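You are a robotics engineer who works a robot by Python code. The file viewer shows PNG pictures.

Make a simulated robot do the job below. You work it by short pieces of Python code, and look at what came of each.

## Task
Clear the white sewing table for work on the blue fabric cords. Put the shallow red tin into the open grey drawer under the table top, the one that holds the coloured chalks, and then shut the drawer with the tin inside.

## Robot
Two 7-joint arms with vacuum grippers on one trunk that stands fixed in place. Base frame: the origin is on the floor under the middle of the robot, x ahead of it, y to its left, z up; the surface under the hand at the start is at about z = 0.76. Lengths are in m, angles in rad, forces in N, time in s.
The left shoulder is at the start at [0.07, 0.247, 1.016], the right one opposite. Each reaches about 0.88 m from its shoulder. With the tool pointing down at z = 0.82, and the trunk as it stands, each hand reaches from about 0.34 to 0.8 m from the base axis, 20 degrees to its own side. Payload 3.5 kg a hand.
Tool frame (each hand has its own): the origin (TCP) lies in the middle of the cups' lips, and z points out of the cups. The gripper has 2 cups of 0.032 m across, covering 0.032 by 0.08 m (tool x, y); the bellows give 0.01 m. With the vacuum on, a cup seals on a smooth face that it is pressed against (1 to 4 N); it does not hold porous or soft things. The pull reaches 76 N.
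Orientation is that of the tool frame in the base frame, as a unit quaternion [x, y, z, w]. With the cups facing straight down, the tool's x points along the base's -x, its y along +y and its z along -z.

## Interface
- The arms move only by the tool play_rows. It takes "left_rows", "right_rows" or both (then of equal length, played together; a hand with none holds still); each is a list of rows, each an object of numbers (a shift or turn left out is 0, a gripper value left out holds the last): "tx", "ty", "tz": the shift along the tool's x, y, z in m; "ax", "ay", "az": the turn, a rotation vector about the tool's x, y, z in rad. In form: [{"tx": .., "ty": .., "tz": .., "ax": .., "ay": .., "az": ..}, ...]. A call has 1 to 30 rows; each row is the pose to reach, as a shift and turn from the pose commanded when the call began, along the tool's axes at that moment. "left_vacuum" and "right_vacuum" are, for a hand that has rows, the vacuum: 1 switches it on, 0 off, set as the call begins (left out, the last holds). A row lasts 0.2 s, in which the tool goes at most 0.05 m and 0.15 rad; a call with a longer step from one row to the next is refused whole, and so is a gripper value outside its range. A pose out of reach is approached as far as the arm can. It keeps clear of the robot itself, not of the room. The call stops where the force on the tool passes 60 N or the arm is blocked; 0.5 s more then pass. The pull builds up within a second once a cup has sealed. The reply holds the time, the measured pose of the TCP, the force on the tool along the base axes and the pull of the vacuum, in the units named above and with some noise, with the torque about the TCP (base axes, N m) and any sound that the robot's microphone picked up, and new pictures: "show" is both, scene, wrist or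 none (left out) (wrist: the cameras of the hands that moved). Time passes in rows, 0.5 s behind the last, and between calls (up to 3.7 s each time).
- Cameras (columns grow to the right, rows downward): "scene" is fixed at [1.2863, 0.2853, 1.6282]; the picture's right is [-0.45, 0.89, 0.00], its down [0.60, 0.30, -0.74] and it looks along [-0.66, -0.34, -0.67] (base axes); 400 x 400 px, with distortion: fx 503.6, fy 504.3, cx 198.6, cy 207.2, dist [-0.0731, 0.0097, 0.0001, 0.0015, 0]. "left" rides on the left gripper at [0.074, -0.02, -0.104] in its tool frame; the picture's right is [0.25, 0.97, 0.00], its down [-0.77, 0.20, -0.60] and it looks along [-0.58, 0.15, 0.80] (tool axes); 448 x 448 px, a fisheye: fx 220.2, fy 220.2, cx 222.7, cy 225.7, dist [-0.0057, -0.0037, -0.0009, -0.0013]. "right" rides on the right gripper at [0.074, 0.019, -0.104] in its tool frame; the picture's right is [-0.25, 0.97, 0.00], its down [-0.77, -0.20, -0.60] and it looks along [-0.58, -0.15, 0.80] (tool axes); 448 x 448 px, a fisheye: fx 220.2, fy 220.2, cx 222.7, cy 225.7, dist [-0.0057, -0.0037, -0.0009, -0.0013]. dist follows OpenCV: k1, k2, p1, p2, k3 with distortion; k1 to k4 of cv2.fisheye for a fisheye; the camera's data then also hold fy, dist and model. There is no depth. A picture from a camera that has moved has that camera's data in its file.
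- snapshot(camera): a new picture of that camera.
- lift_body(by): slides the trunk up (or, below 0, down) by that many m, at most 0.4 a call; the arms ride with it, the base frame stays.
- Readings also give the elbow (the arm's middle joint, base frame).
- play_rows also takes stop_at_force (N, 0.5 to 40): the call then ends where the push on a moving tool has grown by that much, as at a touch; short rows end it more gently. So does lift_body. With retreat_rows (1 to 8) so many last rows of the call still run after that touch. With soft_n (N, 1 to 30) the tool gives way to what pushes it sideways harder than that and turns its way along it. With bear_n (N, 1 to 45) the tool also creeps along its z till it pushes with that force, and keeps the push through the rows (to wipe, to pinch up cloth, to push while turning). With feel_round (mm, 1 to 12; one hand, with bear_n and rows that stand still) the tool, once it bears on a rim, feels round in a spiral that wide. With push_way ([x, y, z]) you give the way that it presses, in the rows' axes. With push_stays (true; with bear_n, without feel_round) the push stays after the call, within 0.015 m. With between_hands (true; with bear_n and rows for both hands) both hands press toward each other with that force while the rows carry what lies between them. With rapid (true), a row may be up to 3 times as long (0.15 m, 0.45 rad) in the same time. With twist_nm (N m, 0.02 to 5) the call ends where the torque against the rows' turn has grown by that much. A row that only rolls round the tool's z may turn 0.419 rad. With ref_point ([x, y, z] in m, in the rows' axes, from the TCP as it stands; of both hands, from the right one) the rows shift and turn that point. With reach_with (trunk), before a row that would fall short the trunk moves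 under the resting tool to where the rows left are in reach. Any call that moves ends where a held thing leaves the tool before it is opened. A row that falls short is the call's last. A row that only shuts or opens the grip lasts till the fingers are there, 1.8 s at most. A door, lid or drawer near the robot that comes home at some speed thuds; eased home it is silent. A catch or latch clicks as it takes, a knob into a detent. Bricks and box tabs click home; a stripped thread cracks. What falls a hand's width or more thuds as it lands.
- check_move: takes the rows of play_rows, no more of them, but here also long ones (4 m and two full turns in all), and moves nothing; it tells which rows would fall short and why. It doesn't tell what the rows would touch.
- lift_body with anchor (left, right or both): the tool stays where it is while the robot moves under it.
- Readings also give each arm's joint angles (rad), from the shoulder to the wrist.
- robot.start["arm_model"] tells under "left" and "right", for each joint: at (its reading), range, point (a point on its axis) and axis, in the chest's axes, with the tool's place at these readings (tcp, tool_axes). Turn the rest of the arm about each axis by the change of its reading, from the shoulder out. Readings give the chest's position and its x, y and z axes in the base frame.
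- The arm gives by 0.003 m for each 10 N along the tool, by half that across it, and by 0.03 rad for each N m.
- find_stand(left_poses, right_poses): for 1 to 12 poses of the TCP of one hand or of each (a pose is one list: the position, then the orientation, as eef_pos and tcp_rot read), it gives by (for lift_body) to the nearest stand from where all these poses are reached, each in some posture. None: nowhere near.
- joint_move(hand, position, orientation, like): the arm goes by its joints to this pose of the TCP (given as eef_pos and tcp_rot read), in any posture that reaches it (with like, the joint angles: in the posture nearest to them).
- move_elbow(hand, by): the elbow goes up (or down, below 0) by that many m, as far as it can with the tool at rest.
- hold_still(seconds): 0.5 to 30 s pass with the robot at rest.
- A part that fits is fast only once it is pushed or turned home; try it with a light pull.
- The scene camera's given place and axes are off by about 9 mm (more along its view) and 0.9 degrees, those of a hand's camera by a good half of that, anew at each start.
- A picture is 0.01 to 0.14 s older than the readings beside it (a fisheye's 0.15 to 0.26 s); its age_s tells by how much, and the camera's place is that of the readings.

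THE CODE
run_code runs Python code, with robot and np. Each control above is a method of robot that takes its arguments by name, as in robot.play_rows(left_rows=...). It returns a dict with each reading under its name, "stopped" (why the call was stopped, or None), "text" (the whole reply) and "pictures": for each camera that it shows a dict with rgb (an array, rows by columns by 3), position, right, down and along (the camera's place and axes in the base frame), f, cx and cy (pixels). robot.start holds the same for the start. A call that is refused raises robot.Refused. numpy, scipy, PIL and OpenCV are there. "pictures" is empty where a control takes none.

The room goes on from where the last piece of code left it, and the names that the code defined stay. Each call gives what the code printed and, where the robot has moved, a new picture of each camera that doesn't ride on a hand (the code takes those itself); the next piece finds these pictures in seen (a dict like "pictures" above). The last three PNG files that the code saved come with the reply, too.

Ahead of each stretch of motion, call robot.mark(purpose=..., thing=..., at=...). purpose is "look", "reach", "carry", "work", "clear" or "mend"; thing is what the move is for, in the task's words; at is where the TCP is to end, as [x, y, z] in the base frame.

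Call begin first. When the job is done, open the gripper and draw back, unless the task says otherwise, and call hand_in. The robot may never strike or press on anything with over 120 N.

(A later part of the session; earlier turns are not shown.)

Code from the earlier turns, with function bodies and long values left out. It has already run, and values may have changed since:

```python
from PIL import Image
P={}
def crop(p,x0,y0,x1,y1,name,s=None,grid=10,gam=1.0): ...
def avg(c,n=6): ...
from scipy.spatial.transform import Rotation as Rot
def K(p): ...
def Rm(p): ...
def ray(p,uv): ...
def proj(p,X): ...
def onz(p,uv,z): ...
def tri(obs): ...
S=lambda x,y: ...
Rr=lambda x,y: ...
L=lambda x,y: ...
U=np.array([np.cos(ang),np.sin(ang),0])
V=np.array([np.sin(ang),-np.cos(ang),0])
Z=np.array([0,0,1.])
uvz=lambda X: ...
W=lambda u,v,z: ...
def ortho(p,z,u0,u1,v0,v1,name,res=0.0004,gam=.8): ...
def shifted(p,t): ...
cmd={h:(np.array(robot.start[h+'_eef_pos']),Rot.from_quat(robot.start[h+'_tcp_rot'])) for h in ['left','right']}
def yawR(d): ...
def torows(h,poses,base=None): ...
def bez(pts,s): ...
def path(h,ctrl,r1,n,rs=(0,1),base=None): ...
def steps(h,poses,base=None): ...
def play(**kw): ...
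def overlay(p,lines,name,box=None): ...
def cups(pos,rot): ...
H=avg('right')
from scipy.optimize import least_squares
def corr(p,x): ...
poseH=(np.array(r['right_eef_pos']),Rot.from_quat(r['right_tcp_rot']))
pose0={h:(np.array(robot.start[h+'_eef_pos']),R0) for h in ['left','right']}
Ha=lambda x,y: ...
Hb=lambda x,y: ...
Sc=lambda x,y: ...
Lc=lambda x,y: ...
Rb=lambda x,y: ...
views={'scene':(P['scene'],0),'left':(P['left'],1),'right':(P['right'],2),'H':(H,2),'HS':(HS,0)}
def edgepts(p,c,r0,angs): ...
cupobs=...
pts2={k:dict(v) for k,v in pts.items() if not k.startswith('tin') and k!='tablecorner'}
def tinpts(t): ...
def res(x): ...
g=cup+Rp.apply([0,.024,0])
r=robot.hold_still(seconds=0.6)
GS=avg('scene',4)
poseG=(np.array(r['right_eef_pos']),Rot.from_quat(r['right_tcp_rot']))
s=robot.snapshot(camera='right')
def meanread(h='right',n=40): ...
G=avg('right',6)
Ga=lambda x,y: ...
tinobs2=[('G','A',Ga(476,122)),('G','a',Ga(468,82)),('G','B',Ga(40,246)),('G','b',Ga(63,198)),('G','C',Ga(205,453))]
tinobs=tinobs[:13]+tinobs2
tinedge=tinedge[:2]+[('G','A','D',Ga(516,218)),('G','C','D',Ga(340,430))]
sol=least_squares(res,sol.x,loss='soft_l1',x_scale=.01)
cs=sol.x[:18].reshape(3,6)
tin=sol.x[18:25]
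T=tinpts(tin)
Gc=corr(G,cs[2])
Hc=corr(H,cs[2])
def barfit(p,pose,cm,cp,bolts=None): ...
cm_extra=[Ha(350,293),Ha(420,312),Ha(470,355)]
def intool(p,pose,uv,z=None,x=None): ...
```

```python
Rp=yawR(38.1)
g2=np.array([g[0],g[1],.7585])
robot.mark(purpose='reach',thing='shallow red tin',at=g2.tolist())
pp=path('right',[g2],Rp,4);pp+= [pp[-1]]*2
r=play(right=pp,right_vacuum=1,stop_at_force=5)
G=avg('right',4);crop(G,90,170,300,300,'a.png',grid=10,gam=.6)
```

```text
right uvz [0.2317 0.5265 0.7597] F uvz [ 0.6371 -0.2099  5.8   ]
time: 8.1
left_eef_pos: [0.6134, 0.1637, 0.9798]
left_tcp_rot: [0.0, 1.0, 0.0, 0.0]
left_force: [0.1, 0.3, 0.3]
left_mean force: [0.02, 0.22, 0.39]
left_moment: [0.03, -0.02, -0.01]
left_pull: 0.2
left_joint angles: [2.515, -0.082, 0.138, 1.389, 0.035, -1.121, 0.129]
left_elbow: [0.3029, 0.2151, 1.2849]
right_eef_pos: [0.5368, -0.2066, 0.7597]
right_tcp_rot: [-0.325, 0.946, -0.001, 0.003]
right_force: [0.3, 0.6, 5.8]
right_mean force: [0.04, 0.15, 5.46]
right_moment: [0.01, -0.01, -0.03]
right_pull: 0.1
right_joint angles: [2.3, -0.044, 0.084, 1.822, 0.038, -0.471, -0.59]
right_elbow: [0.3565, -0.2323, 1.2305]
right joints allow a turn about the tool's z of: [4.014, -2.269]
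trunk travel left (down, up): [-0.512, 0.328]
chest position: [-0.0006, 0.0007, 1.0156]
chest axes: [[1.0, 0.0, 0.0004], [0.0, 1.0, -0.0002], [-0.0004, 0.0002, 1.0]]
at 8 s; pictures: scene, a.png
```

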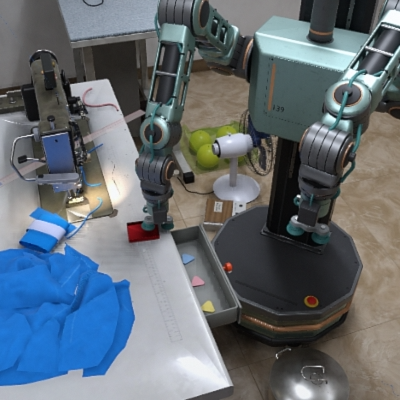

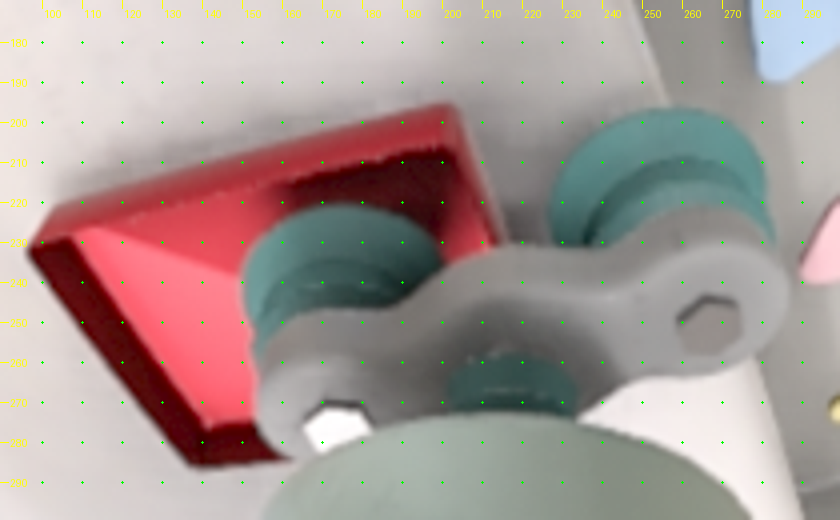

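```python
G1,poseG1,GS1=views['G'][0],poseG,GS
G=avg('right',8);GS=avg('scene',8)
poseG=(np.array(r['right_eef_pos']),Rot.from_quat(r['right_tcp_rot']));Gc=corr(G,cs[2])
def barpose(pose,x):
    rot=pose[1]*Rot.from_rotvec([x[1],x[2],0]);return pose[0]+pose[1].apply([x[3],x[4],-x[0]]),rot
def barfit2(p,pose,em,ep,bolts):
    def f(x):
        pos,rot=barpose(pose,x);out=[]
        for y,e in [(-.024,em),(.024,ep)]:
            for uv in e:
                q=intool(p,(pos,rot),uv,z=-.0005);out.append((np.hypot(q[0],q[1]-y)-.016)/.0004)
        for y,uv in zip([-.024,.024],bolts): out+=list((proj(p,pos+rot.apply([0,y,-.0271]))[0]-uv)/.7)
        return np.array(out)
    s=least_squares(f,np.zeros(5),loss='soft_l1',x_scale=[.001,.02,.02,.001,.001])
    pos,rot=barpose(pose,s.x)
    print(s.x,np.degrees(s.x[1:3]),np.sqrt(np.mean(s.fun**2)),'inner',uvz(pos+rot.apply([0,-.024,0])),'outer',uvz(pos+rot.apply([0,.024,0])),'axis',uvz(rot.apply([0,0,1])))
    return pos,rot
b0=barfit2(Hc,poseH,[Ha(350,293),Ha(420,312),Ha(470,355),Ha(280,314),Ha(245,375)],cupobs[1][3],[Ha(331,552),Ha(770,472)])
b1=barfit2(corr(G1,cs[2]),poseG1,[Ga(360,167),Ga(420,185),Ga(455,218),Ga(300,187),Ga(274,235)],edgepts(G1,Ga(680,195),(18,34),[30,45,60,75,90,105,165,180]),[Ga(338,383),Ga(700,324)])
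b2=barfit2(Gc,poseG,[Ga(340,206),Ga(400,219),Ga(440,250),Ga(275,227),Ga(243,280)],edgepts(G,Ga(660,200),(18,34),range(15,181,15)),[Ga(338,430),Ga(711,331)])
overlay(Gc,cups(*b2)+[[T[k] for k in 'ABCDA'],[T[k] for k in 'abcda']],'a.png',(90,170,300,300))
overlay(corr(GS,cs[0]),cups(*b2),'b.png',(120,185,185,250))
```

```text
[-0.0002  0.0028  0.007  -0.     -0.0003] [0.1589 0.3989] 0.5403907585277653 inner [0.2318 0.5545 0.8038] outer [0.238  0.5069 0.806 ] axis [-0.0048 -0.0482 -0.9988]
[ 0.004  -0.0208 -0.0006  0.0014  0.0014] [-1.1914 -0.033 ] 0.5346880240171683 inner [0.228  0.5515 0.7683] outer [0.2339 0.504  0.7718] axis [ 0.0672 -0.0647 -0.9956]
[ 0.0079  0.1281  0.0196  0.0009 -0.0021] [7.3385 1.1217] 0.5597418035909119 inner [0.2275 0.552  0.7708] outer [0.2335 0.5048 0.7644] axis [-0.0311  0.1286 -0.9912]
at 8 s; pictures: a.png, b.png
```

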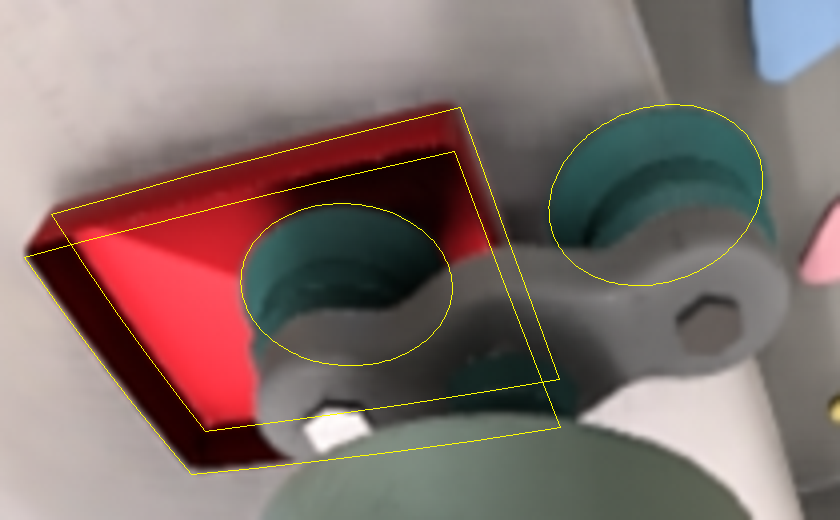

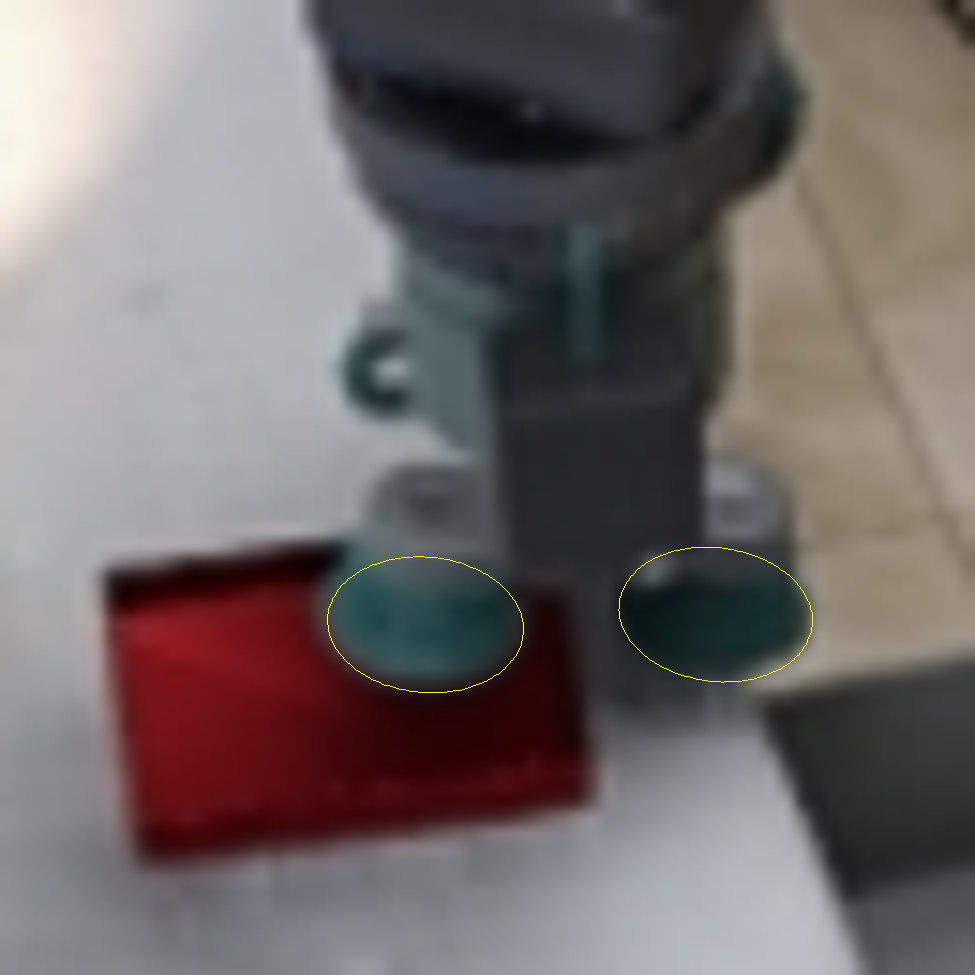

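```python
a=tin[2];e1=np.cos(a)*U+np.sin(a)*V;e2=-np.sin(a)*U+np.cos(a)*V
Rp=yawR(38.0)*Rot.from_euler('x',-7,degrees=True)
g3=W(tin[0],tin[1],.768)-.006*e1-.0092*e2
tz=Rp.apply([0,0,1]);print(uvz(g3),uvz(tz))
robot.mark(purpose='mend',thing='shallow red tin',at=g3.tolist())
p0=cmd['right'][0];pre=g3-.012*tz
pp=path('right',[p0+.032*Z,p0+.030*Z,pre+.008*Z,pre],Rp,7,rs=(.25,1))
r=play(right=pp,right_vacuum=1)
G=avg('right',4);Gc=corr(G,cs[2])
overlay(Gc,cups(g3,Rp)+[[T[k] for k in 'ABCDA'],[T[k] for k in 'abcda']],'a.png',(100,150,310,300))
```

```text
[0.2292 0.556  0.768 ] [ 0.0153 -0.1209 -0.9925]
right uvz [0.2301 0.5557 0.7777] F uvz [ 0.001  -0.2828  0.1   ]
time: 9.9
left_eef_pos: [0.614, 0.1635, 0.9795]
left_tcp_rot: [0.0, 1.0, 0.0, 0.0]
left_force: [-0.2, -0.2, 0.0]
left_moment: [0.03, -0.01, -0.04]
left_pull: 0.0
left_joint angles: [2.515, -0.082, 0.138, 1.389, 0.035, -1.121, 0.129]
left_elbow: [0.3029, 0.2151, 1.2849]
right_eef_pos: [0.5564, -0.2283, 0.7777]
right_tcp_rot: [-0.325, 0.943, 0.059, -0.021]
right_force: [-0.2, 0.2, 0.1]
right_moment: [0.01, 0.0, 0.0]
right_pull: 0.1
right_joint angles: [2.286, 0.061, 0.049, 1.7, -0.026, -0.667, -0.661]
right_elbow: [0.359, -0.2664, 1.2291]
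right joints allow a turn about the tool's z of: [4.189, -2.618]
trunk travel left (down, up): [-0.512, 0.328]
chest position: [-0.0003, -0.0015, 1.0162]
chest axes: [[1.0, 0.0, -0.0003], [0.0, 1.0, 0.0001], [0.0003, -0.0001, 1.0]]
at 10 s; pictures: scene, a.png
```

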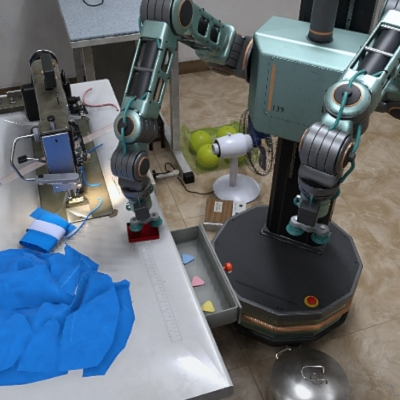

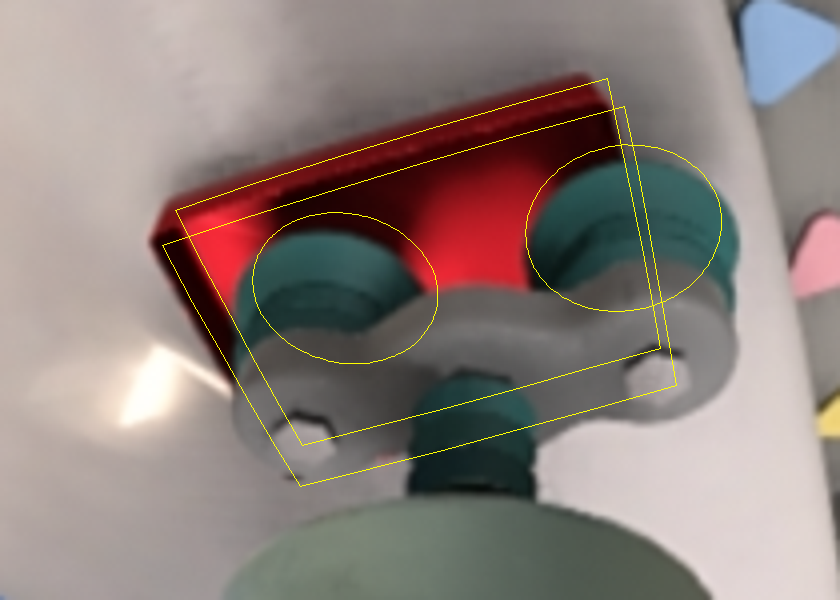

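```python
G=avg('right',6);Gc=corr(G,cs[2]);GS=avg('scene',6)
print(G['position'])
Gb=lambda x,y:(100+x/4-.5,150+y/4-.5)
for n,uv in [('a',Gb(586,72)),('A',Gb(604,100)),('B',Gb(151,241)),('b',Gb(165,206))]: print(n,uvz(onz(Gc,uv,T[n][2])),uvz(T[n]))
print(uvz(onz(Gc,Gb(782,51),.6645)))
overlay(Gc,[[T[k] for k in 'ABCDA'],[T[k] for k in 'abcda']],'a.png',(100,150,310,300))
overlay(corr(GS,cs[0]),[[T[k] for k in 'ABCDA'],[T[k] for k in 'abcda']],'b.png',(120,185,185,250))
```

```text
[ 0.4942 -0.2723  0.8846]
a [0.2078 0.5286 0.7612] [0.2103 0.5258 0.7612]
A [0.2081 0.5284 0.7723] [0.2103 0.5258 0.7723]
B [0.1994 0.5999 0.7723] [0.201  0.5988 0.7723]
b [0.1994 0.5999 0.7612] [0.201  0.5988 0.7612]
[0.2661 0.4656 0.6645]
at 10 s; pictures: a.png, b.png
```

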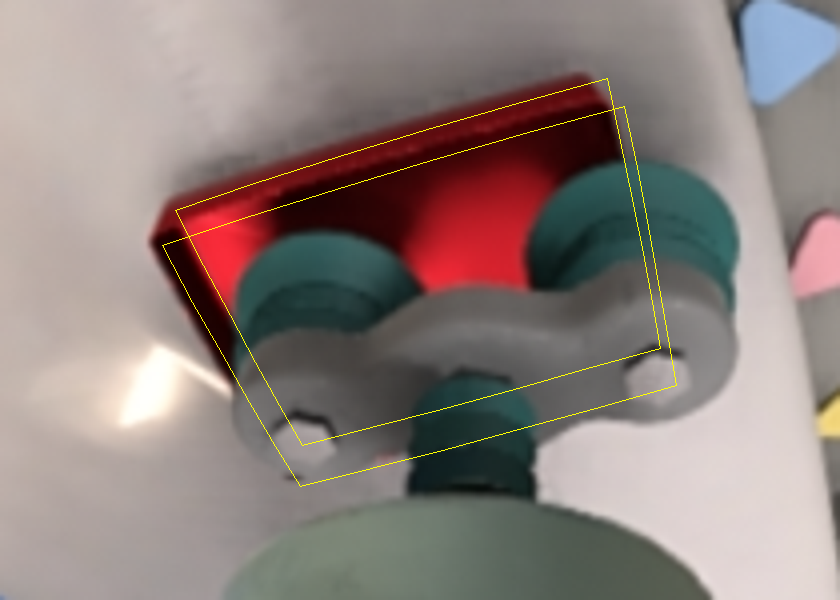

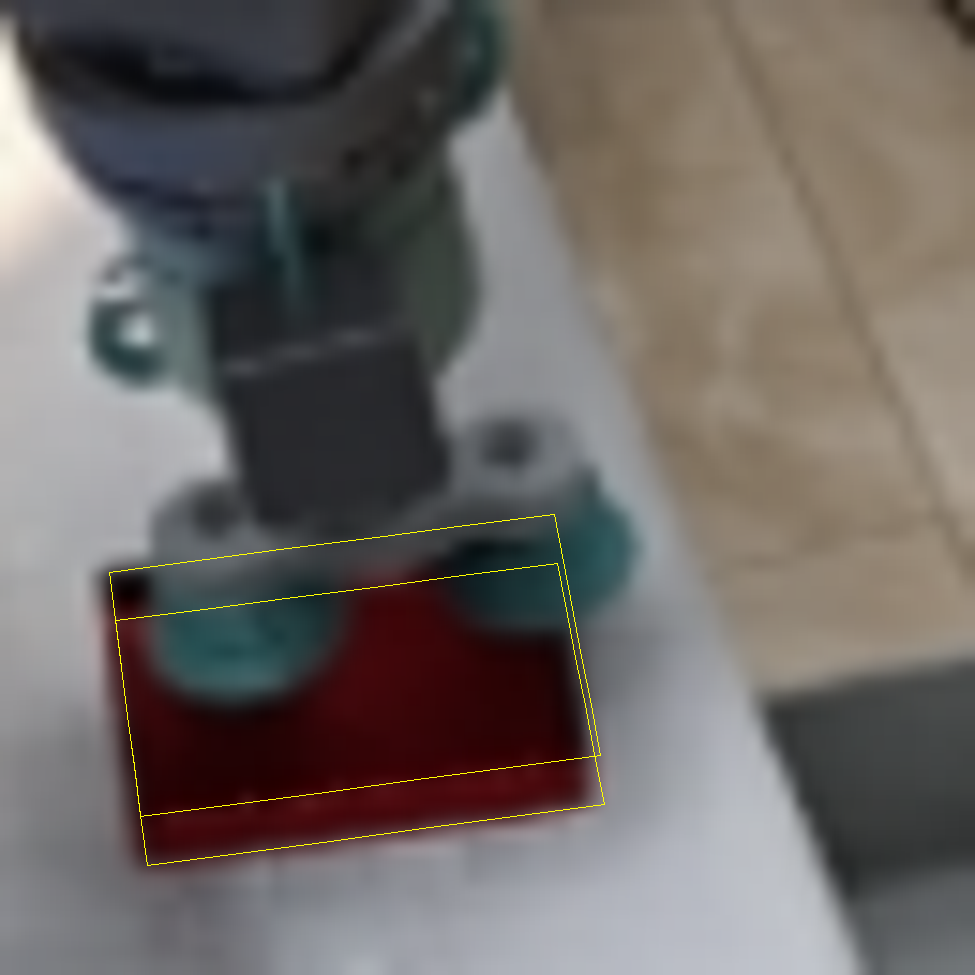

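```python
tin[0]-=.0018;tin[1]+=.0018;T=tinpts(tin)
g3=g3-.0012*U+.001*V
robot.mark(purpose='reach',thing='shallow red tin',at=(g3+.011*tz).tolist())
pp=[(g3+d*tz,Rp) for d in [-.008,-.004,0,.003,.006,.009,.011,.011,.011,.011]]
r=play(right=pp,right_vacuum=1,stop_at_force=10)
G=avg('right',6);Gc=corr(G,cs[2]);poseG=(np.array(r['right_eef_pos']),Rot.from_quat(r['right_tcp_rot']))
crop(G,100,170,310,320,'a.png',gam=.6)
```

```text
right uvz [0.2275 0.5541 0.7613] F uvz [ 1.8488 -2.9634  3.1   ]
time: 12.0
left_eef_pos: [0.6134, 0.164, 0.9798]
left_tcp_rot: [0.0, 1.0, 0.0, 0.0]
left_force: [0.0, -0.6, 0.6]
left_moment: [-0.02, 0.02, 0.01]
left_pull: 0.1
left_joint angles: [2.515, -0.082, 0.138, 1.389, 0.035, -1.122, 0.129]
left_elbow: [0.3029, 0.2151, 1.2849]
right_eef_pos: [0.5535, -0.229, 0.7613]
right_tcp_rot: [-0.326, 0.944, 0.049, -0.016]
right_force: [-0.8, 3.4, 3.1]
right_moment: [-0.11, -0.02, -0.02]
right_pull: 37.8
right_joint angles: [2.255, 0.047, 0.047, 1.71, -0.019, -0.609, -0.66]
right_elbow: [0.3664, -0.2605, 1.2199]
right joints allow a turn about the tool's z of: [4.189, -2.618]
trunk travel left (down, up): [-0.512, 0.328]
chest position: [-0.0006, -0.0001, 1.0156]
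chest axes: [[1.0, 0.0001, 0.0004], [-0.0001, 1.0, -0.0004], [-0.0004, 0.0004, 1.0]]
stopped in row 8 (right hand): the force on the tool changed by as much as was asked; the commanded pose now lies on the row's line, as far along as the tool got
at 12 s; pictures: scene, a.png
```

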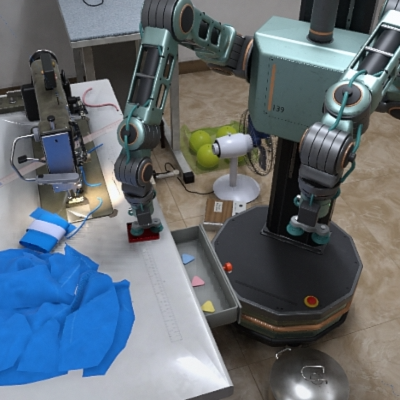

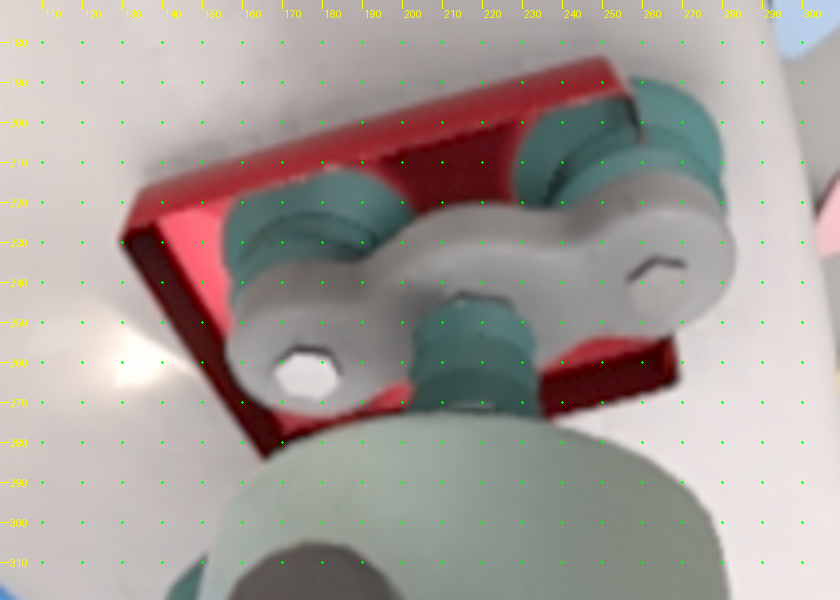

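```python
p0,r0=cmd['right']
up=W(.233,.548,.800)
robot.mark(purpose='carry',thing='shallow red tin',at=W(.312,.457,.668).tolist())
Rl=yawR(35)*Rot.from_euler('x',-4,degrees=True)
pp=path('right',[p0+.025*Z,up],Rl,6,rs=(.4,1))
r=play(right=pp)
G=avg('right',6);Gc=corr(G,cs[2]);GS=avg('scene',6);poseG=(np.array(r['right_eef_pos']),Rot.from_quat(r['right_tcp_rot']))
crop(G,100,170,300,310,'a.png',gam=.6);crop(GS,120,185,185,250,'b.png',grid=5,gam=.6)
```

```text
right uvz [0.2319 0.5482 0.7977] F uvz [-0.4972  0.6347 -1.5   ]
time: 13.6
left_eef_pos: [0.6138, 0.1637, 0.9796]
left_tcp_rot: [0.0, 1.0, 0.0, 0.0]
left_force: [0.8, 0.1, 1.2]
left_moment: [-0.04, 0.01, -0.03]
left_pull: 0.0
left_joint angles: [2.515, -0.082, 0.138, 1.389, 0.035, -1.122, 0.129]
left_elbow: [0.3029, 0.2151, 1.2849]
right_eef_pos: [0.5524, -0.2217, 0.7977]
right_tcp_rot: [-0.299, 0.954, 0.036, -0.011]
right_force: [0.1, -0.8, -1.5]
right_moment: [-0.02, -0.02, 0.02]
right_pull: 38.1
right_joint angles: [2.347, 0.031, 0.066, 1.745, 0.009, -0.646, -0.586]
right_elbow: [0.3466, -0.2575, 1.2449]
right joints allow a turn about the tool's z of: [4.014, -2.618]
trunk travel left (down, up): [-0.512, 0.328]
chest position: [-0.0002, -0.0003, 1.0158]
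chest axes: [[1.0, 0.0, -0.0001], [0.0, 1.0, -0.0001], [0.0001, 0.0001, 1.0]]
at 14 s; pictures: scene, a.png, b.png
```

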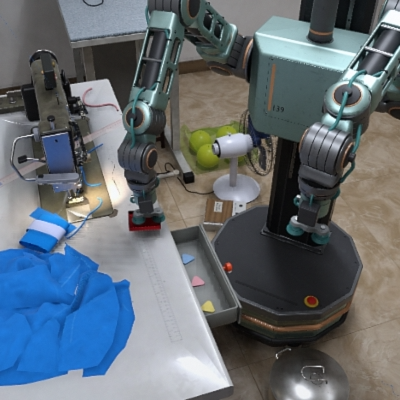

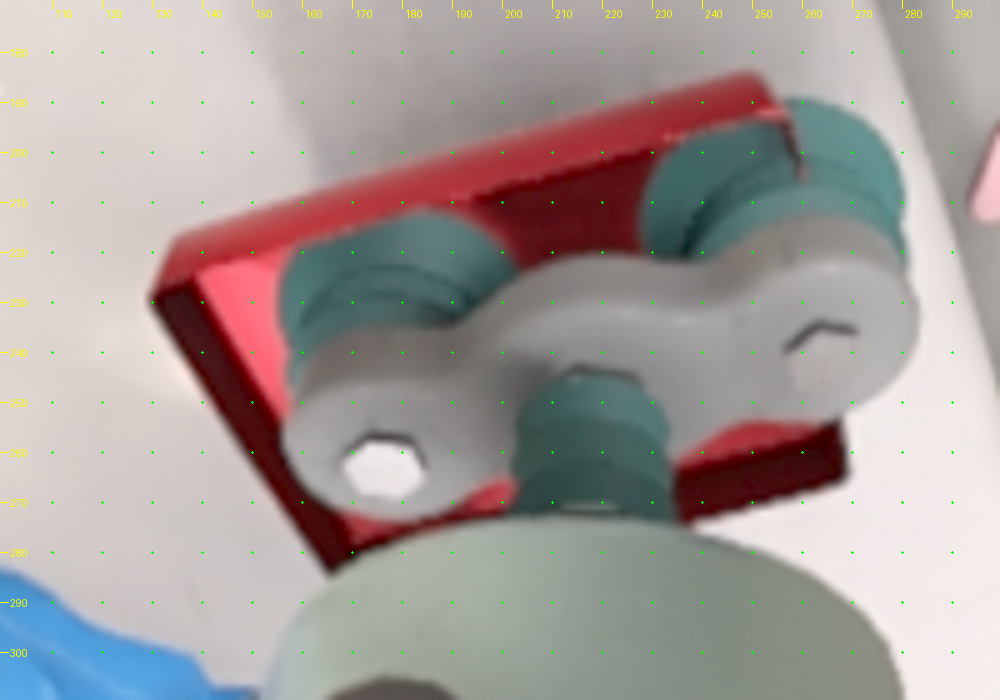

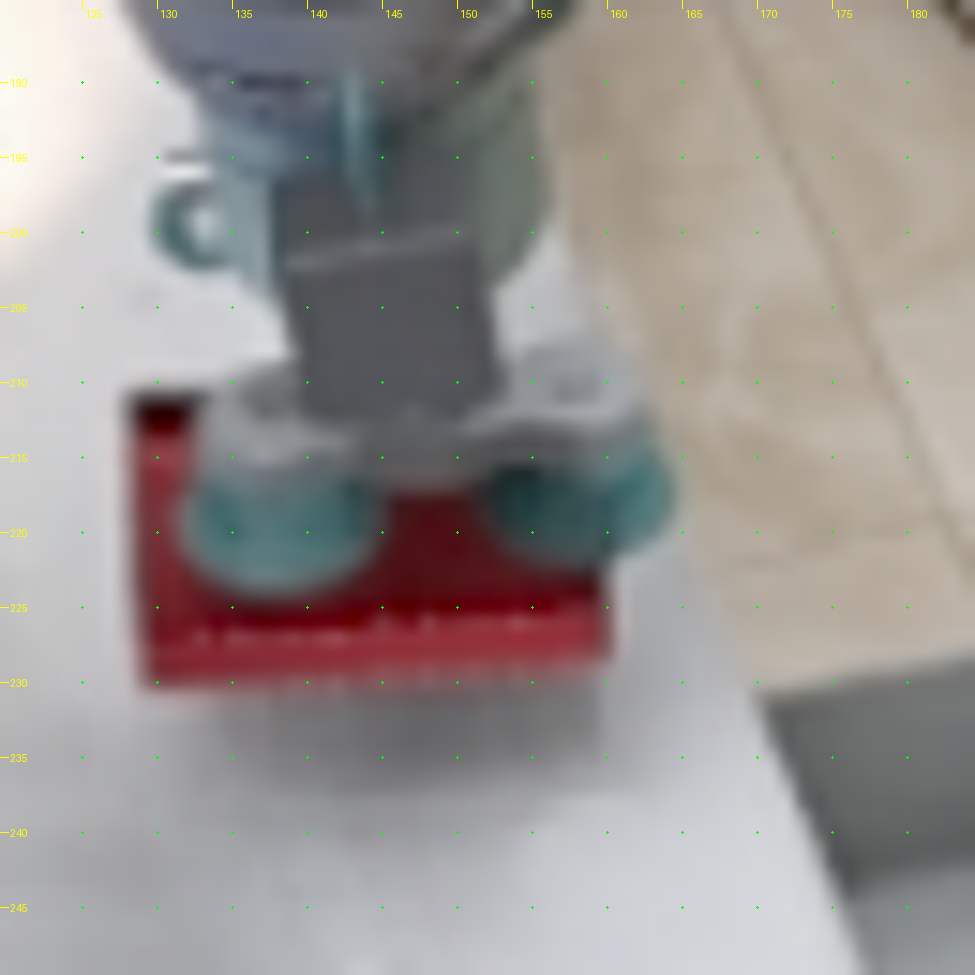

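```python
Gd=lambda x,y:(100+x/5-.5,170+y/5-.5)
Lt,Wt,Ht=.0736,.0572,.0112
loc={}
for n,(i,j) in dict(A=(1,1),B=(1,-1),C=(-1,-1),D=(-1,1)).items():
    loc[n]=np.array([i*Wt/2,j*Lt/2,-Ht]);loc[n.lower()]=np.array([i*Wt/2,j*Lt/2,0])
def held(pose,x): return {k:pose[0]+pose[1].apply(x[:3]+Rot.from_rotvec(x[3:]).apply(v)) for k,v in loc.items()}
GSc=corr(GS,cs[0])
ob=[(Gc,'a',Gd(757,69)),(Gc,'A',Gd(787,115)),(Gc,'B',Gd(147,297)),(Gc,'b',Gd(176,236)),(Gc,'C',Gd(333,579)),(Gc,'D',Gd(850,481)),
(GSc,'B',Sc(124,394)),(GSc,'c',Sc(139,690)),(GSc,'d',Sc(614,660))]
s=least_squares(lambda x:np.concatenate([proj(p,held(poseG,x)[k])[0]-uv for p,k,uv in ob]),[-.006,-.009,.002,0,0,0],x_scale=.01)
hx=s.x;print(hx[:3],np.degrees(hx[3:]),s.fun.round(1))
# valve box corners in tool frame
def tritool(obs):
    A=np.zeros((3,3));b=np.zeros(3);rs=[]
    for p,po,uv in obs:
        o,d=ray(p,uv);rs.append((po[1].inv().apply(o-po[0]),po[1].inv().apply(d)))
    for o,d in rs: M=np.eye(3)-np.outer(d,d);A+=M;b+=M@o
    X=np.linalg.solve(A,b);return X,np.array([np.linalg.norm(np.cross(X-o,d)) for o,d in rs])
print(tritool([(GSc,pose0['left'],(313.3,226)),(GSc,pose0['right'],(78.5,100)),(GSc,poseH,Sc(620,363)),(GSc,poseG,Sc(475,408))]))
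print(tritool([(GSc,pose0['left'],(315,211.5)),(GSc,pose0['right'],(77.8,87)),(GSc,poseH,Sc(625,194)),(GSc,poseG,Sc(465,238))]))
print(tritool([(GSc,pose0['left'],(297,220.5)),(GSc,pose0['right'],(69,97)),(GSc,poseH,Sc(450,385)),(GSc,poseG,Sc(302,425))]))
# chalk thickness: floor corners of the drawer
print('floor corner',uvz(tri([(Hc,Hb(432,703)),(corr(P['right'],cs[2]),Rr(750,620))])[0]))
print('floor corner far',uvz(onz(GSc,S(588,235),.660)),uvz(onz(Hc,Hb(432,703),.660)),uvz(onz(Hc,Hb(328,112),.660)))
print('back wall',uvz(onz(corr(P['left'],cs[1]),L(305,262),.660)))
```

```text
[-0.0077 -0.0127 -0.0002] [4.5649 1.0691 0.4291] [ 1.3  0.1 -0.5  0.7 -0.6 -1.3 -1.7 -0.4  1.8  1.6 -0.6 -0.6  0.2  0.8
  0.3  1.1 -0.1  0.5]
(array([-0.0474,  0.0125, -0.0643]), array([0.0049, 0.001 , 0.0021, 0.0021]))
(array([-0.046 ,  0.0144, -0.0959]), array([0.001 , 0.0001, 0.0003, 0.0013]))
(array([-0.0472, -0.0141, -0.0652]), array([0.0029, 0.0007, 0.001 , 0.0017]))
floor corner [0.4824 0.4148 0.6596]
floor corner far [0.201  0.4126 0.66  ] [0.4819 0.415  0.66  ] [0.2196 0.4158 0.66  ]
back wall [0.2133 0.5184 0.66  ]
at 14 s; pictures: none, as the robot has not moved
```

```python
Rd=yawR(-44.5)*Rot.from_euler('y',-8.5,degrees=True)*Rot.from_euler('x',-4.5,degrees=True)
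pl=W(.3035,.462,.6665)-Rd.apply(hx[:3]);print(uvz(pl),{k:uvz(v) for k,v in held((pl,Rd),hx).items() if k.islower()})
box=lambda p,R:[p+R.apply([-.047,y,-z]) for y,z in [(-.014,.064),(.014,.064),(.014,.096),(-.014,.096),(-.014,.064)]]
print([uvz(b) for b in box(pl,Rd)[:4]])
ov=pl-.004*V;ov[2]=.775
robot.mark(purpose='carry',thing='shallow red tin',at=pl.tolist())
p0=cmd['right'][0]
pp=path('right',[W(.25,.52,.82),ov+.05*Z,ov],Rd,17,rs=(0,.92));print(steps('right',pp))
print(min(min(v[2] for v in held(q,hx).values() if uvz(v)[1]>.495) for q in pp if any(uvz(v)[1]>.495 for v in held(q,hx).values())))
r=play(right=pp)
G=avg('right',6);Gc=corr(G,cs[2]);poseG=(np.array(r['right_eef_pos']),Rot.from_quat(r['right_tcp_rot']))
tp=held((pl,Rd),hx);tn=held(poseG,hx)
overlay(Gc,[[tp[k] for k in 'abcda'],[tn[k] for k in 'ABCDA'],[W(u,.5,.755) for u in np.linspace(.15,.5,12)],[W(u,.4148,.712) for u in np.linspace(.207,.479,12)]],'a.png')
Lf=avg('left',4);overlay(corr(Lf,cs[1]),[[tp[k] for k in 'abcda'],[tn[k] for k in 'ABCDA'],[tn[k] for k in 'abcda']],'b.png',(0,10,180,190))
```

```text
[0.3161 0.4542 0.6662] {'a': array([0.3403, 0.4337, 0.6628]), 'b': array([0.2667, 0.4336, 0.6628]), 'c': array([0.2667, 0.4903, 0.6702]), 'd': array([0.3403, 0.4904, 0.6702])}
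[array([0.2973, 0.4915, 0.7351]), array([0.3252, 0.491 , 0.7373]), array([0.3227, 0.4863, 0.7688]), array([0.2948, 0.4868, 0.7667])]
(np.float64(0.015018149158409867), 0.13324318815946984)
0.7969723935891633
right uvz [0.3179 0.4511 0.7743] F uvz [-0.989  -0.2863 -0.7   ]
time: 17.3
left_eef_pos: [0.6138, 0.1636, 0.9796]
left_tcp_rot: [0.0, 1.0, 0.0, 0.0]
left_force: [-0.5, 0.2, 0.3]
left_moment: [0.01, 0.01, 0.05]
left_pull: 0.1
left_joint angles: [2.515, -0.082, 0.138, 1.389, 0.035, -1.121, 0.129]
left_elbow: [0.3029, 0.2151, 1.2849]
right_eef_pos: [0.5441, -0.0923, 0.7743]
right_tcp_rot: [0.376, 0.923, 0.009, 0.079]
right_force: [-0.9, -0.5, -0.7]
right_moment: [-0.04, 0.07, 0.0]
right_pull: 38.1
right_joint angles: [2.286, -0.094, 0.468, 1.799, 0.41, -0.353, 0.962]
right_elbow: [0.3563, -0.1982, 1.2279]
right joints allow a turn about the tool's z of: [2.269, -1.571]
trunk travel left (down, up): [-0.512, 0.328]
chest position: [-0.0002, -0.0004, 1.0158]
chest axes: [[1.0, 0.0, -0.0001], [0.0, 1.0, 0.0], [0.0001, 0.0, 1.0]]
at 17 s; pictures: scene, a.png, b.png
```

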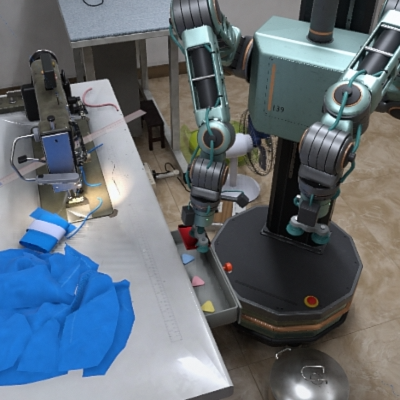

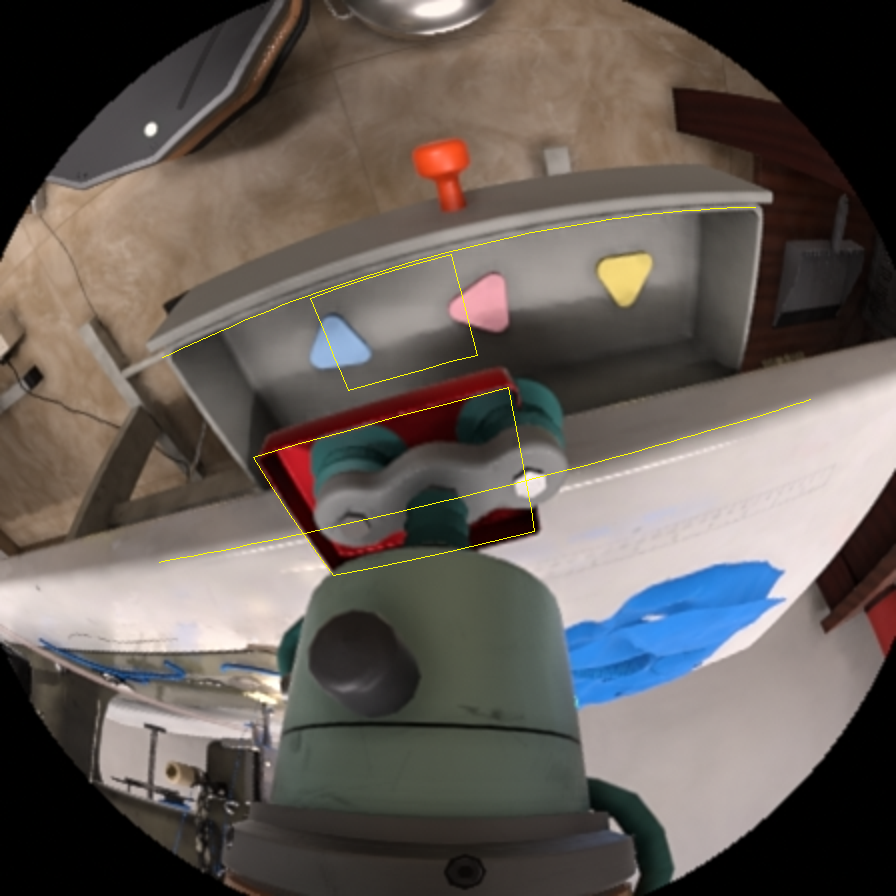

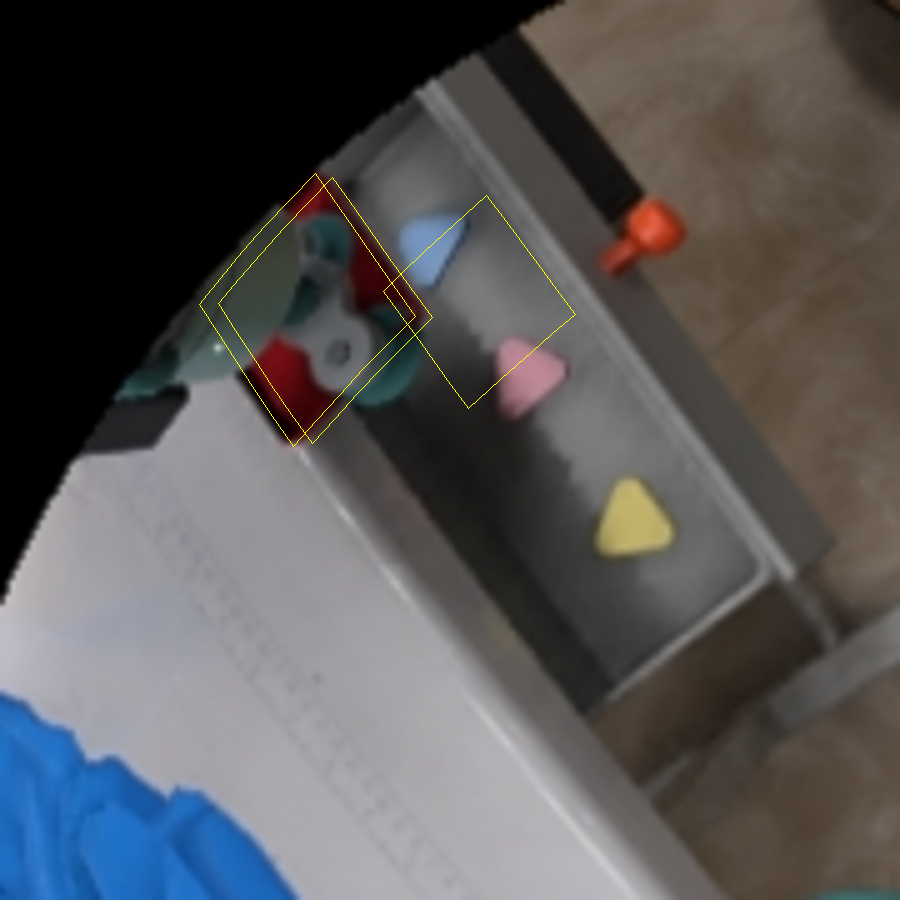

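```python
pl=pl-.001*U
robot.mark(purpose='carry',thing='shallow red tin',at=pl.tolist())
r=play(right=path('right',[pl+.013*Z],Rd,8))
if not r['stopped'] and np.linalg.norm(r['right_force'])<3:
    pp=[(pl+d*Z,Rd) for d in [.010,.007,.005,.0035,.0025,.0015,.0005,-.0005,-.0015,-.0025,-.0035,-.0045,-.0055]]
    r=play(right=pp,stop_at_force=2.0)
G=avg('right',6);Gc=corr(G,cs[2]);GS=avg('scene',6);Lf=avg('left',4);poseG=(np.array(r['right_eef_pos']),Rot.from_quat(r['right_tcp_rot']))
crop(G,60,110,380,340,'a.png',gam=.7,grid=40);crop(Lf,0,10,180,190,'b.png',grid=40,gam=.7);crop(GS,150,205,255,335,'c.png',grid=40,gam=.7)
```

```text
right uvz [0.3159 0.4529 0.6767] F uvz [ 0.3523  0.3548 -0.8   ]
time: 19.3
left_eef_pos: [0.6138, 0.1636, 0.9796]
left_tcp_rot: [0.0, 1.0, 0.0, 0.0]
left_force: [-0.4, 0.0, 0.9]
left_moment: [0.01, 0.02, 0.0]
left_pull: 0.0
left_joint angles: [2.515, -0.082, 0.138, 1.389, 0.035, -1.121, 0.129]
left_elbow: [0.3029, 0.2151, 1.2849]
right_eef_pos: [0.544, -0.095, 0.6767]
right_tcp_rot: [0.376, 0.923, 0.009, 0.079]
right_force: [0.5, 0.0, -0.8]
right_moment: [-0.02, 0.04, 0.02]
right_pull: 38.0
right_joint angles: [2.059, -0.134, 0.405, 1.716, 0.387, -0.202, 0.955]
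right_elbow: [0.395, -0.1872, 1.1566]
right joints allow a turn about the tool's z of: [2.443, -1.571]
trunk travel left (down, up): [-0.512, 0.328]
chest position: [-0.0002, -0.0003, 1.0158]
chest axes: [[1.0, 0.0, -0.0001], [0.0, 1.0, -0.0001], [0.0001, 0.0001, 1.0]]
right uvz [0.3168 0.4548 0.6676] F uvz [ 0.0005 -0.1414  0.3   ]
time: 21.3
left_eef_pos: [0.6137, 0.1636, 0.9796]
left_tcp_rot: [0.0, 1.0, 0.0, 0.0]
left_force: [0.2, 0.7, 0.1]
left_moment: [0.03, 0.0, 0.0]
left_pull: 0.1
left_joint angles: [2.515, -0.082, 0.138, 1.389, 0.035, -1.122, 0.129]
left_elbow: [0.3029, 0.2151, 1.2849]
right_eef_pos: [0.5459, -0.0957, 0.6676]
right_tcp_rot: [0.376, 0.923, 0.01, 0.08]
right_force: [-0.1, 0.1, 0.3]
right_moment: [0.03, 0.0, -0.02]
right_pull: 37.7
right_joint angles: [2.035, -0.138, 0.398, 1.702, 0.384, -0.19, 0.951]
right_elbow: [0.398, -0.1848, 1.1497]
right joints allow a turn about the tool's z of: [2.443, -1.571]
trunk travel left (down, up): [-0.512, 0.328]
chest position: [-0.0003, -0.0004, 1.0157]
chest axes: [[1.0, 0.0, 0.0], [0.0, 1.0, 0.0], [0.0, 0.0, 1.0]]
stopped in row 7 (right hand): the force on the tool changed by as much as was asked; the commanded pose now lies on the row's line, as far along as the tool got
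at 21 s; pictures: scene, a.png, b.png, c.png
```

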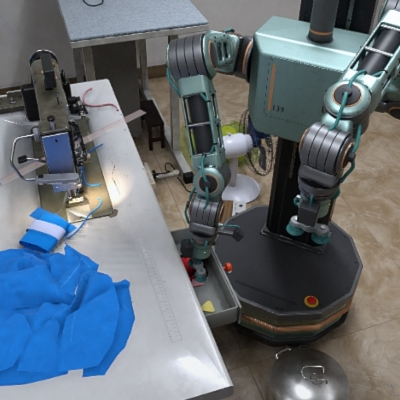

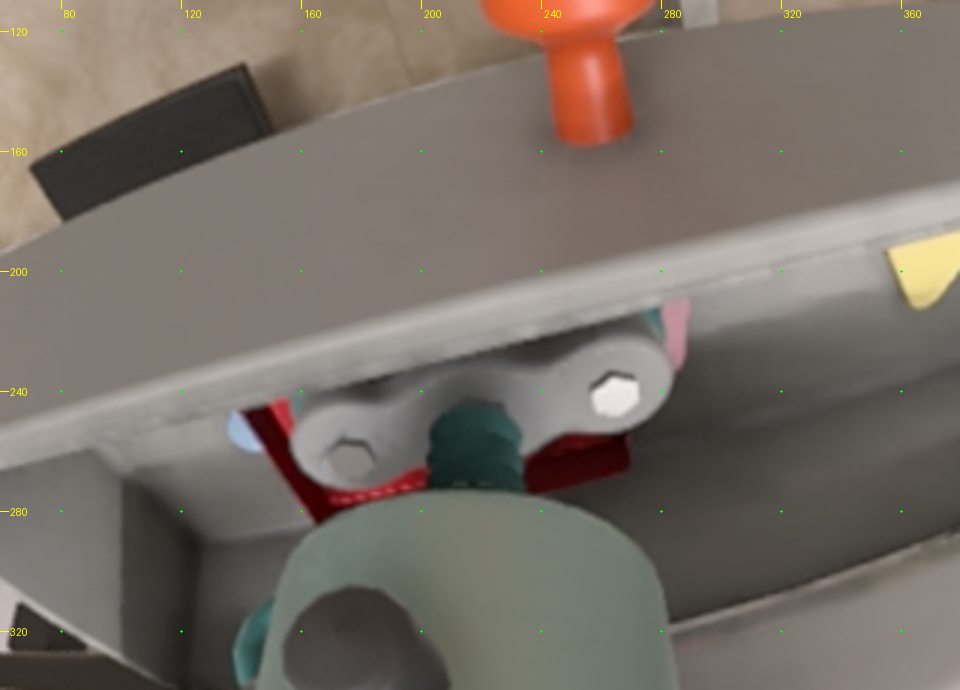

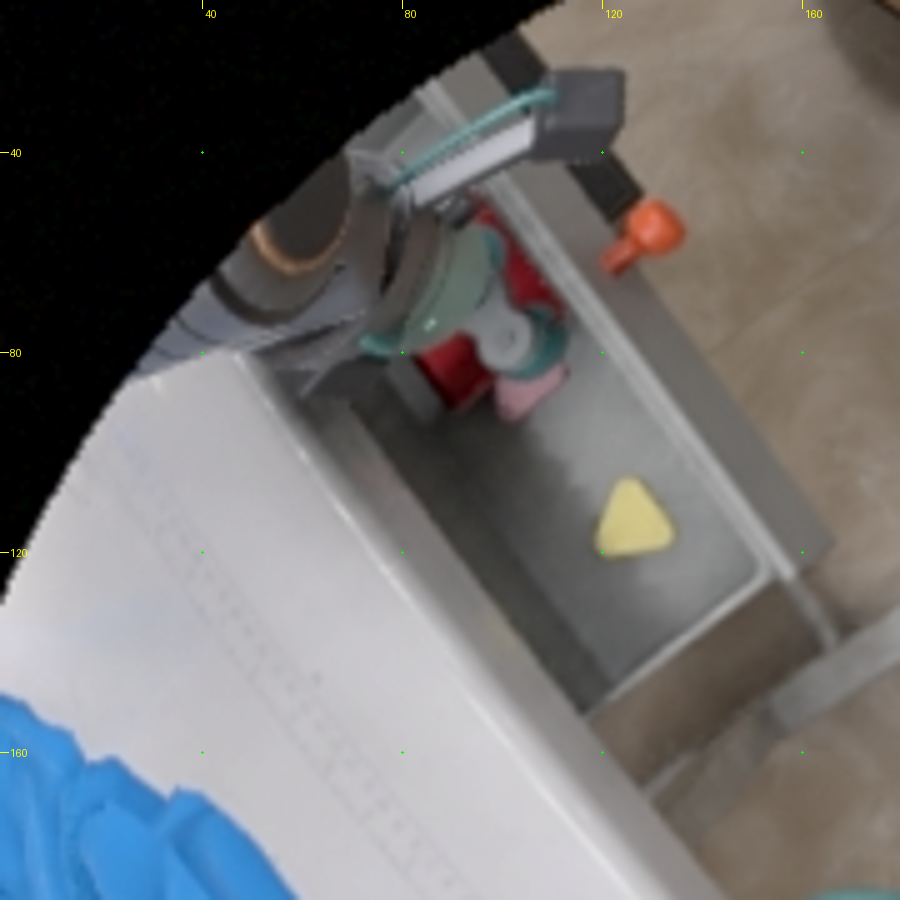

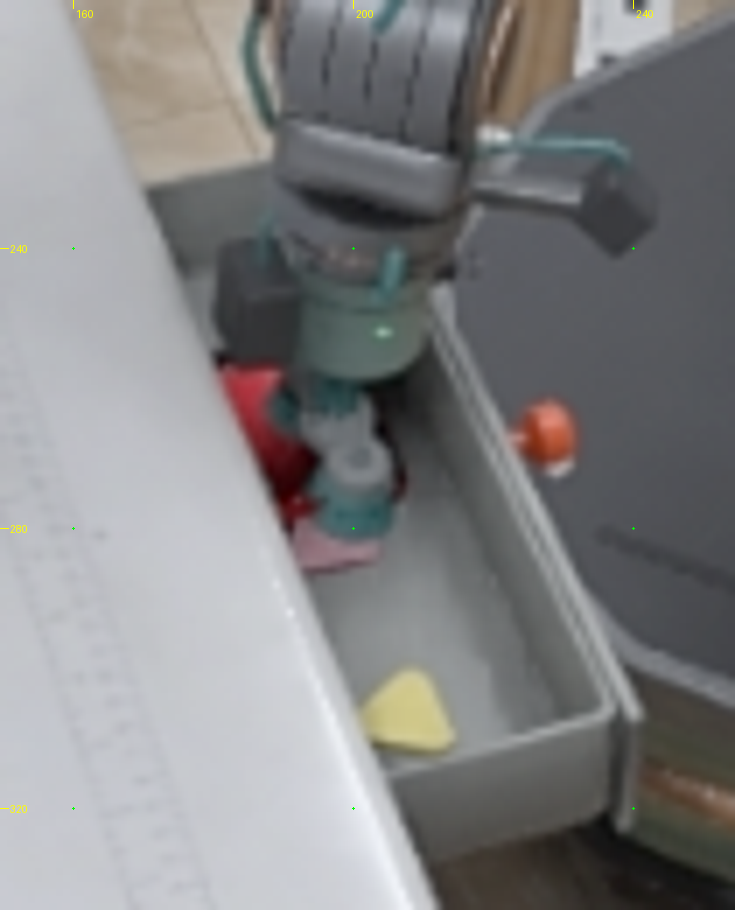

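```python
def pitchR(d,roll=0): return yawR(-44.8)*Rot.from_euler('y',-d,degrees=True)*Rot.from_euler('z',roll,degrees=True)
print(uvz(pitchR(90).apply([0,0,1])))
out=(W(.316,.442,.76),Rd)
for d in [90,70,55]:
    ps=[out,(W(.30,.36,.75),pitchR(d*.6)),(W(.28,.37,.683),pitchR(d)),(W(.28,.52,.683),pitchR(d))]
    print('right',d,robot.check_move(right_rows=torows('right',ps))['text'])
    pl_=path('left',[W(.47,.31,.80),W(.41,.31,.683),W(.41,.385,.683)],pitchR(d),22,rs=(0,.9))+[(W(.41,.52,.683),pitchR(d))]
    print('left',d,robot.check_move(left_rows=torows('left',pl_))['text'])
Image.fromarray((255*(G['rgb']/255.)**.7).astype(np.uint8)).resize((896,896),Image.BICUBIC).save('a.png')
```

```text
[-0.  1. -0.]
right 90 right hand would fall short: row 2, 3, 4 (row 2: the arm would meet the robot's body; short by 0.021 m and 0.209 rad; the last pose is in reach with the trunk moved by 0.15 m; with reach_with the robot looks for a place from which the rows are in reach)
left 90 every row is in reach
right 70 right hand would fall short: row 3, 4 (row 3: the arm would meet the robot's body; short by 0.07 m and 0.489 rad; the last pose is in reach with the trunk moved by 0.05 m; with reach_with the robot looks for a place from which the rows are in reach)
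left 70 every row is in reach
right 55 right hand would fall short: row 3, 4 (row 3: joint 2, 5 at its end (1 is at the shoulder); short by 0.035 m and 0.192 rad; another posture of the arm reaches the last pose; with reach_with the robot looks for a place from which the rows are in reach)
left 55 every row is in reach
at 21 s; pictures: scene, a.png
```

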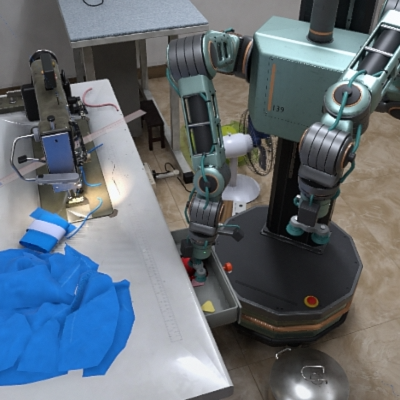

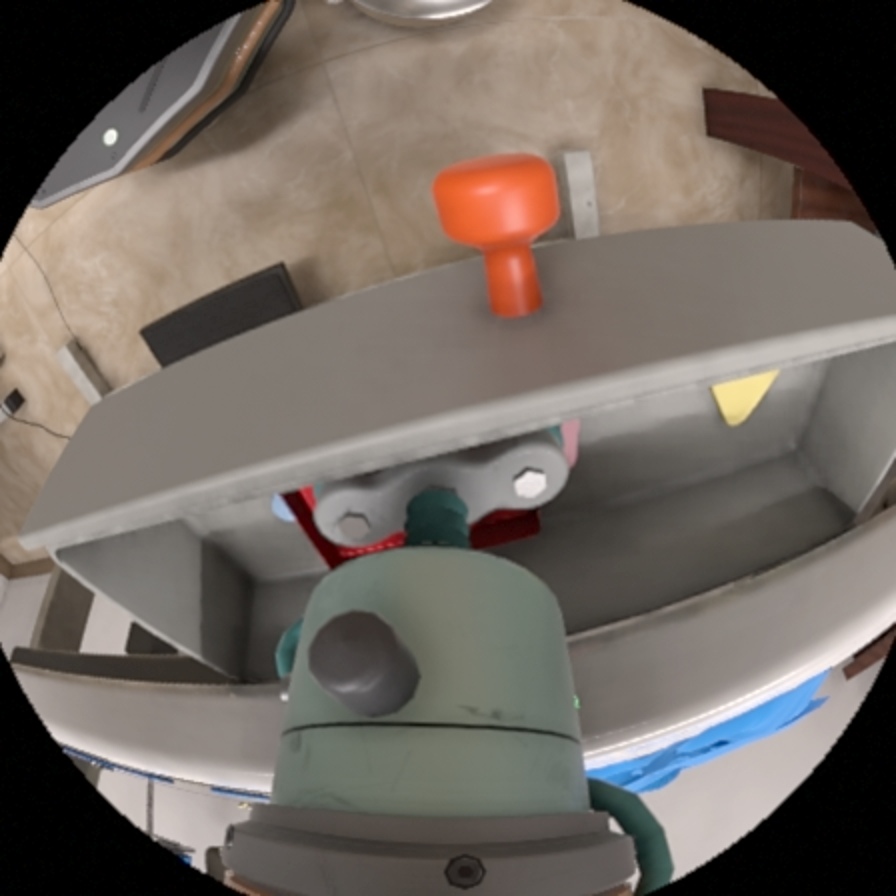

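```python
p0,r0=cmd['right']
out=W(.314,.446,.80)
robot.mark(purpose='clear',thing='shallow red tin',at=out.tolist())
pp=[(p0,r0),(p0+.001*Z,r0),(p0+.003*Z,r0)]
pp+=path('right',[out],r0,9,base=(p0+.004*Z,r0))
r=play(right=pp,right_vacuum=0)
G=avg('right',6);Gc=corr(G,cs[2]);GS=avg('scene',4);Lf=avg('left',4)
Image.fromarray((255*(G['rgb']/255.)**.8).astype(np.uint8)).resize((896,896),Image.BICUBIC).save('a.png')
_=ortho(corr(Lf,cs[1]),.665,.16,.54,.36,.64,'b.png');crop(GS,150,205,255,335,'c.png',grid=40,gam=.7)
```

```text
right uvz [0.313  0.4452 0.7994] F uvz [ 0.5696 -1.1294  0.2   ]
time: 24.5
left_eef_pos: [0.6139, 0.1636, 0.9795]
left_tcp_rot: [0.0, 1.0, 0.0, 0.0]
left_force: [0.1, 0.6, -0.1]
left_moment: [0.03, 0.0, 0.03]
left_pull: 0.1
left_joint angles: [2.515, -0.082, 0.138, 1.389, 0.035, -1.122, 0.129]
left_elbow: [0.3029, 0.2151, 1.2849]
right_eef_pos: [0.5365, -0.0916, 0.7994]
right_tcp_rot: [0.376, 0.923, 0.01, 0.08]
right_force: [-0.4, 1.2, 0.2]
right_moment: [0.0, 0.0, 0.0]
right_pull: 0.1
right_joint angles: [2.353, -0.079, 0.49, 1.834, 0.421, -0.389, 0.969]
right_elbow: [0.3399, -0.2054, 1.2468]
right joints allow a turn about the tool's z of: [2.269, -1.571]
trunk travel left (down, up): [-0.512, 0.328]
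chest position: [-0.0001, -0.0004, 1.0157]
chest axes: [[1.0, 0.0, -0.0002], [0.0, 1.0, 0.0], [0.0002, 0.0, 1.0]]
at 25 s; pictures: scene, a.png, b.png, c.png
```

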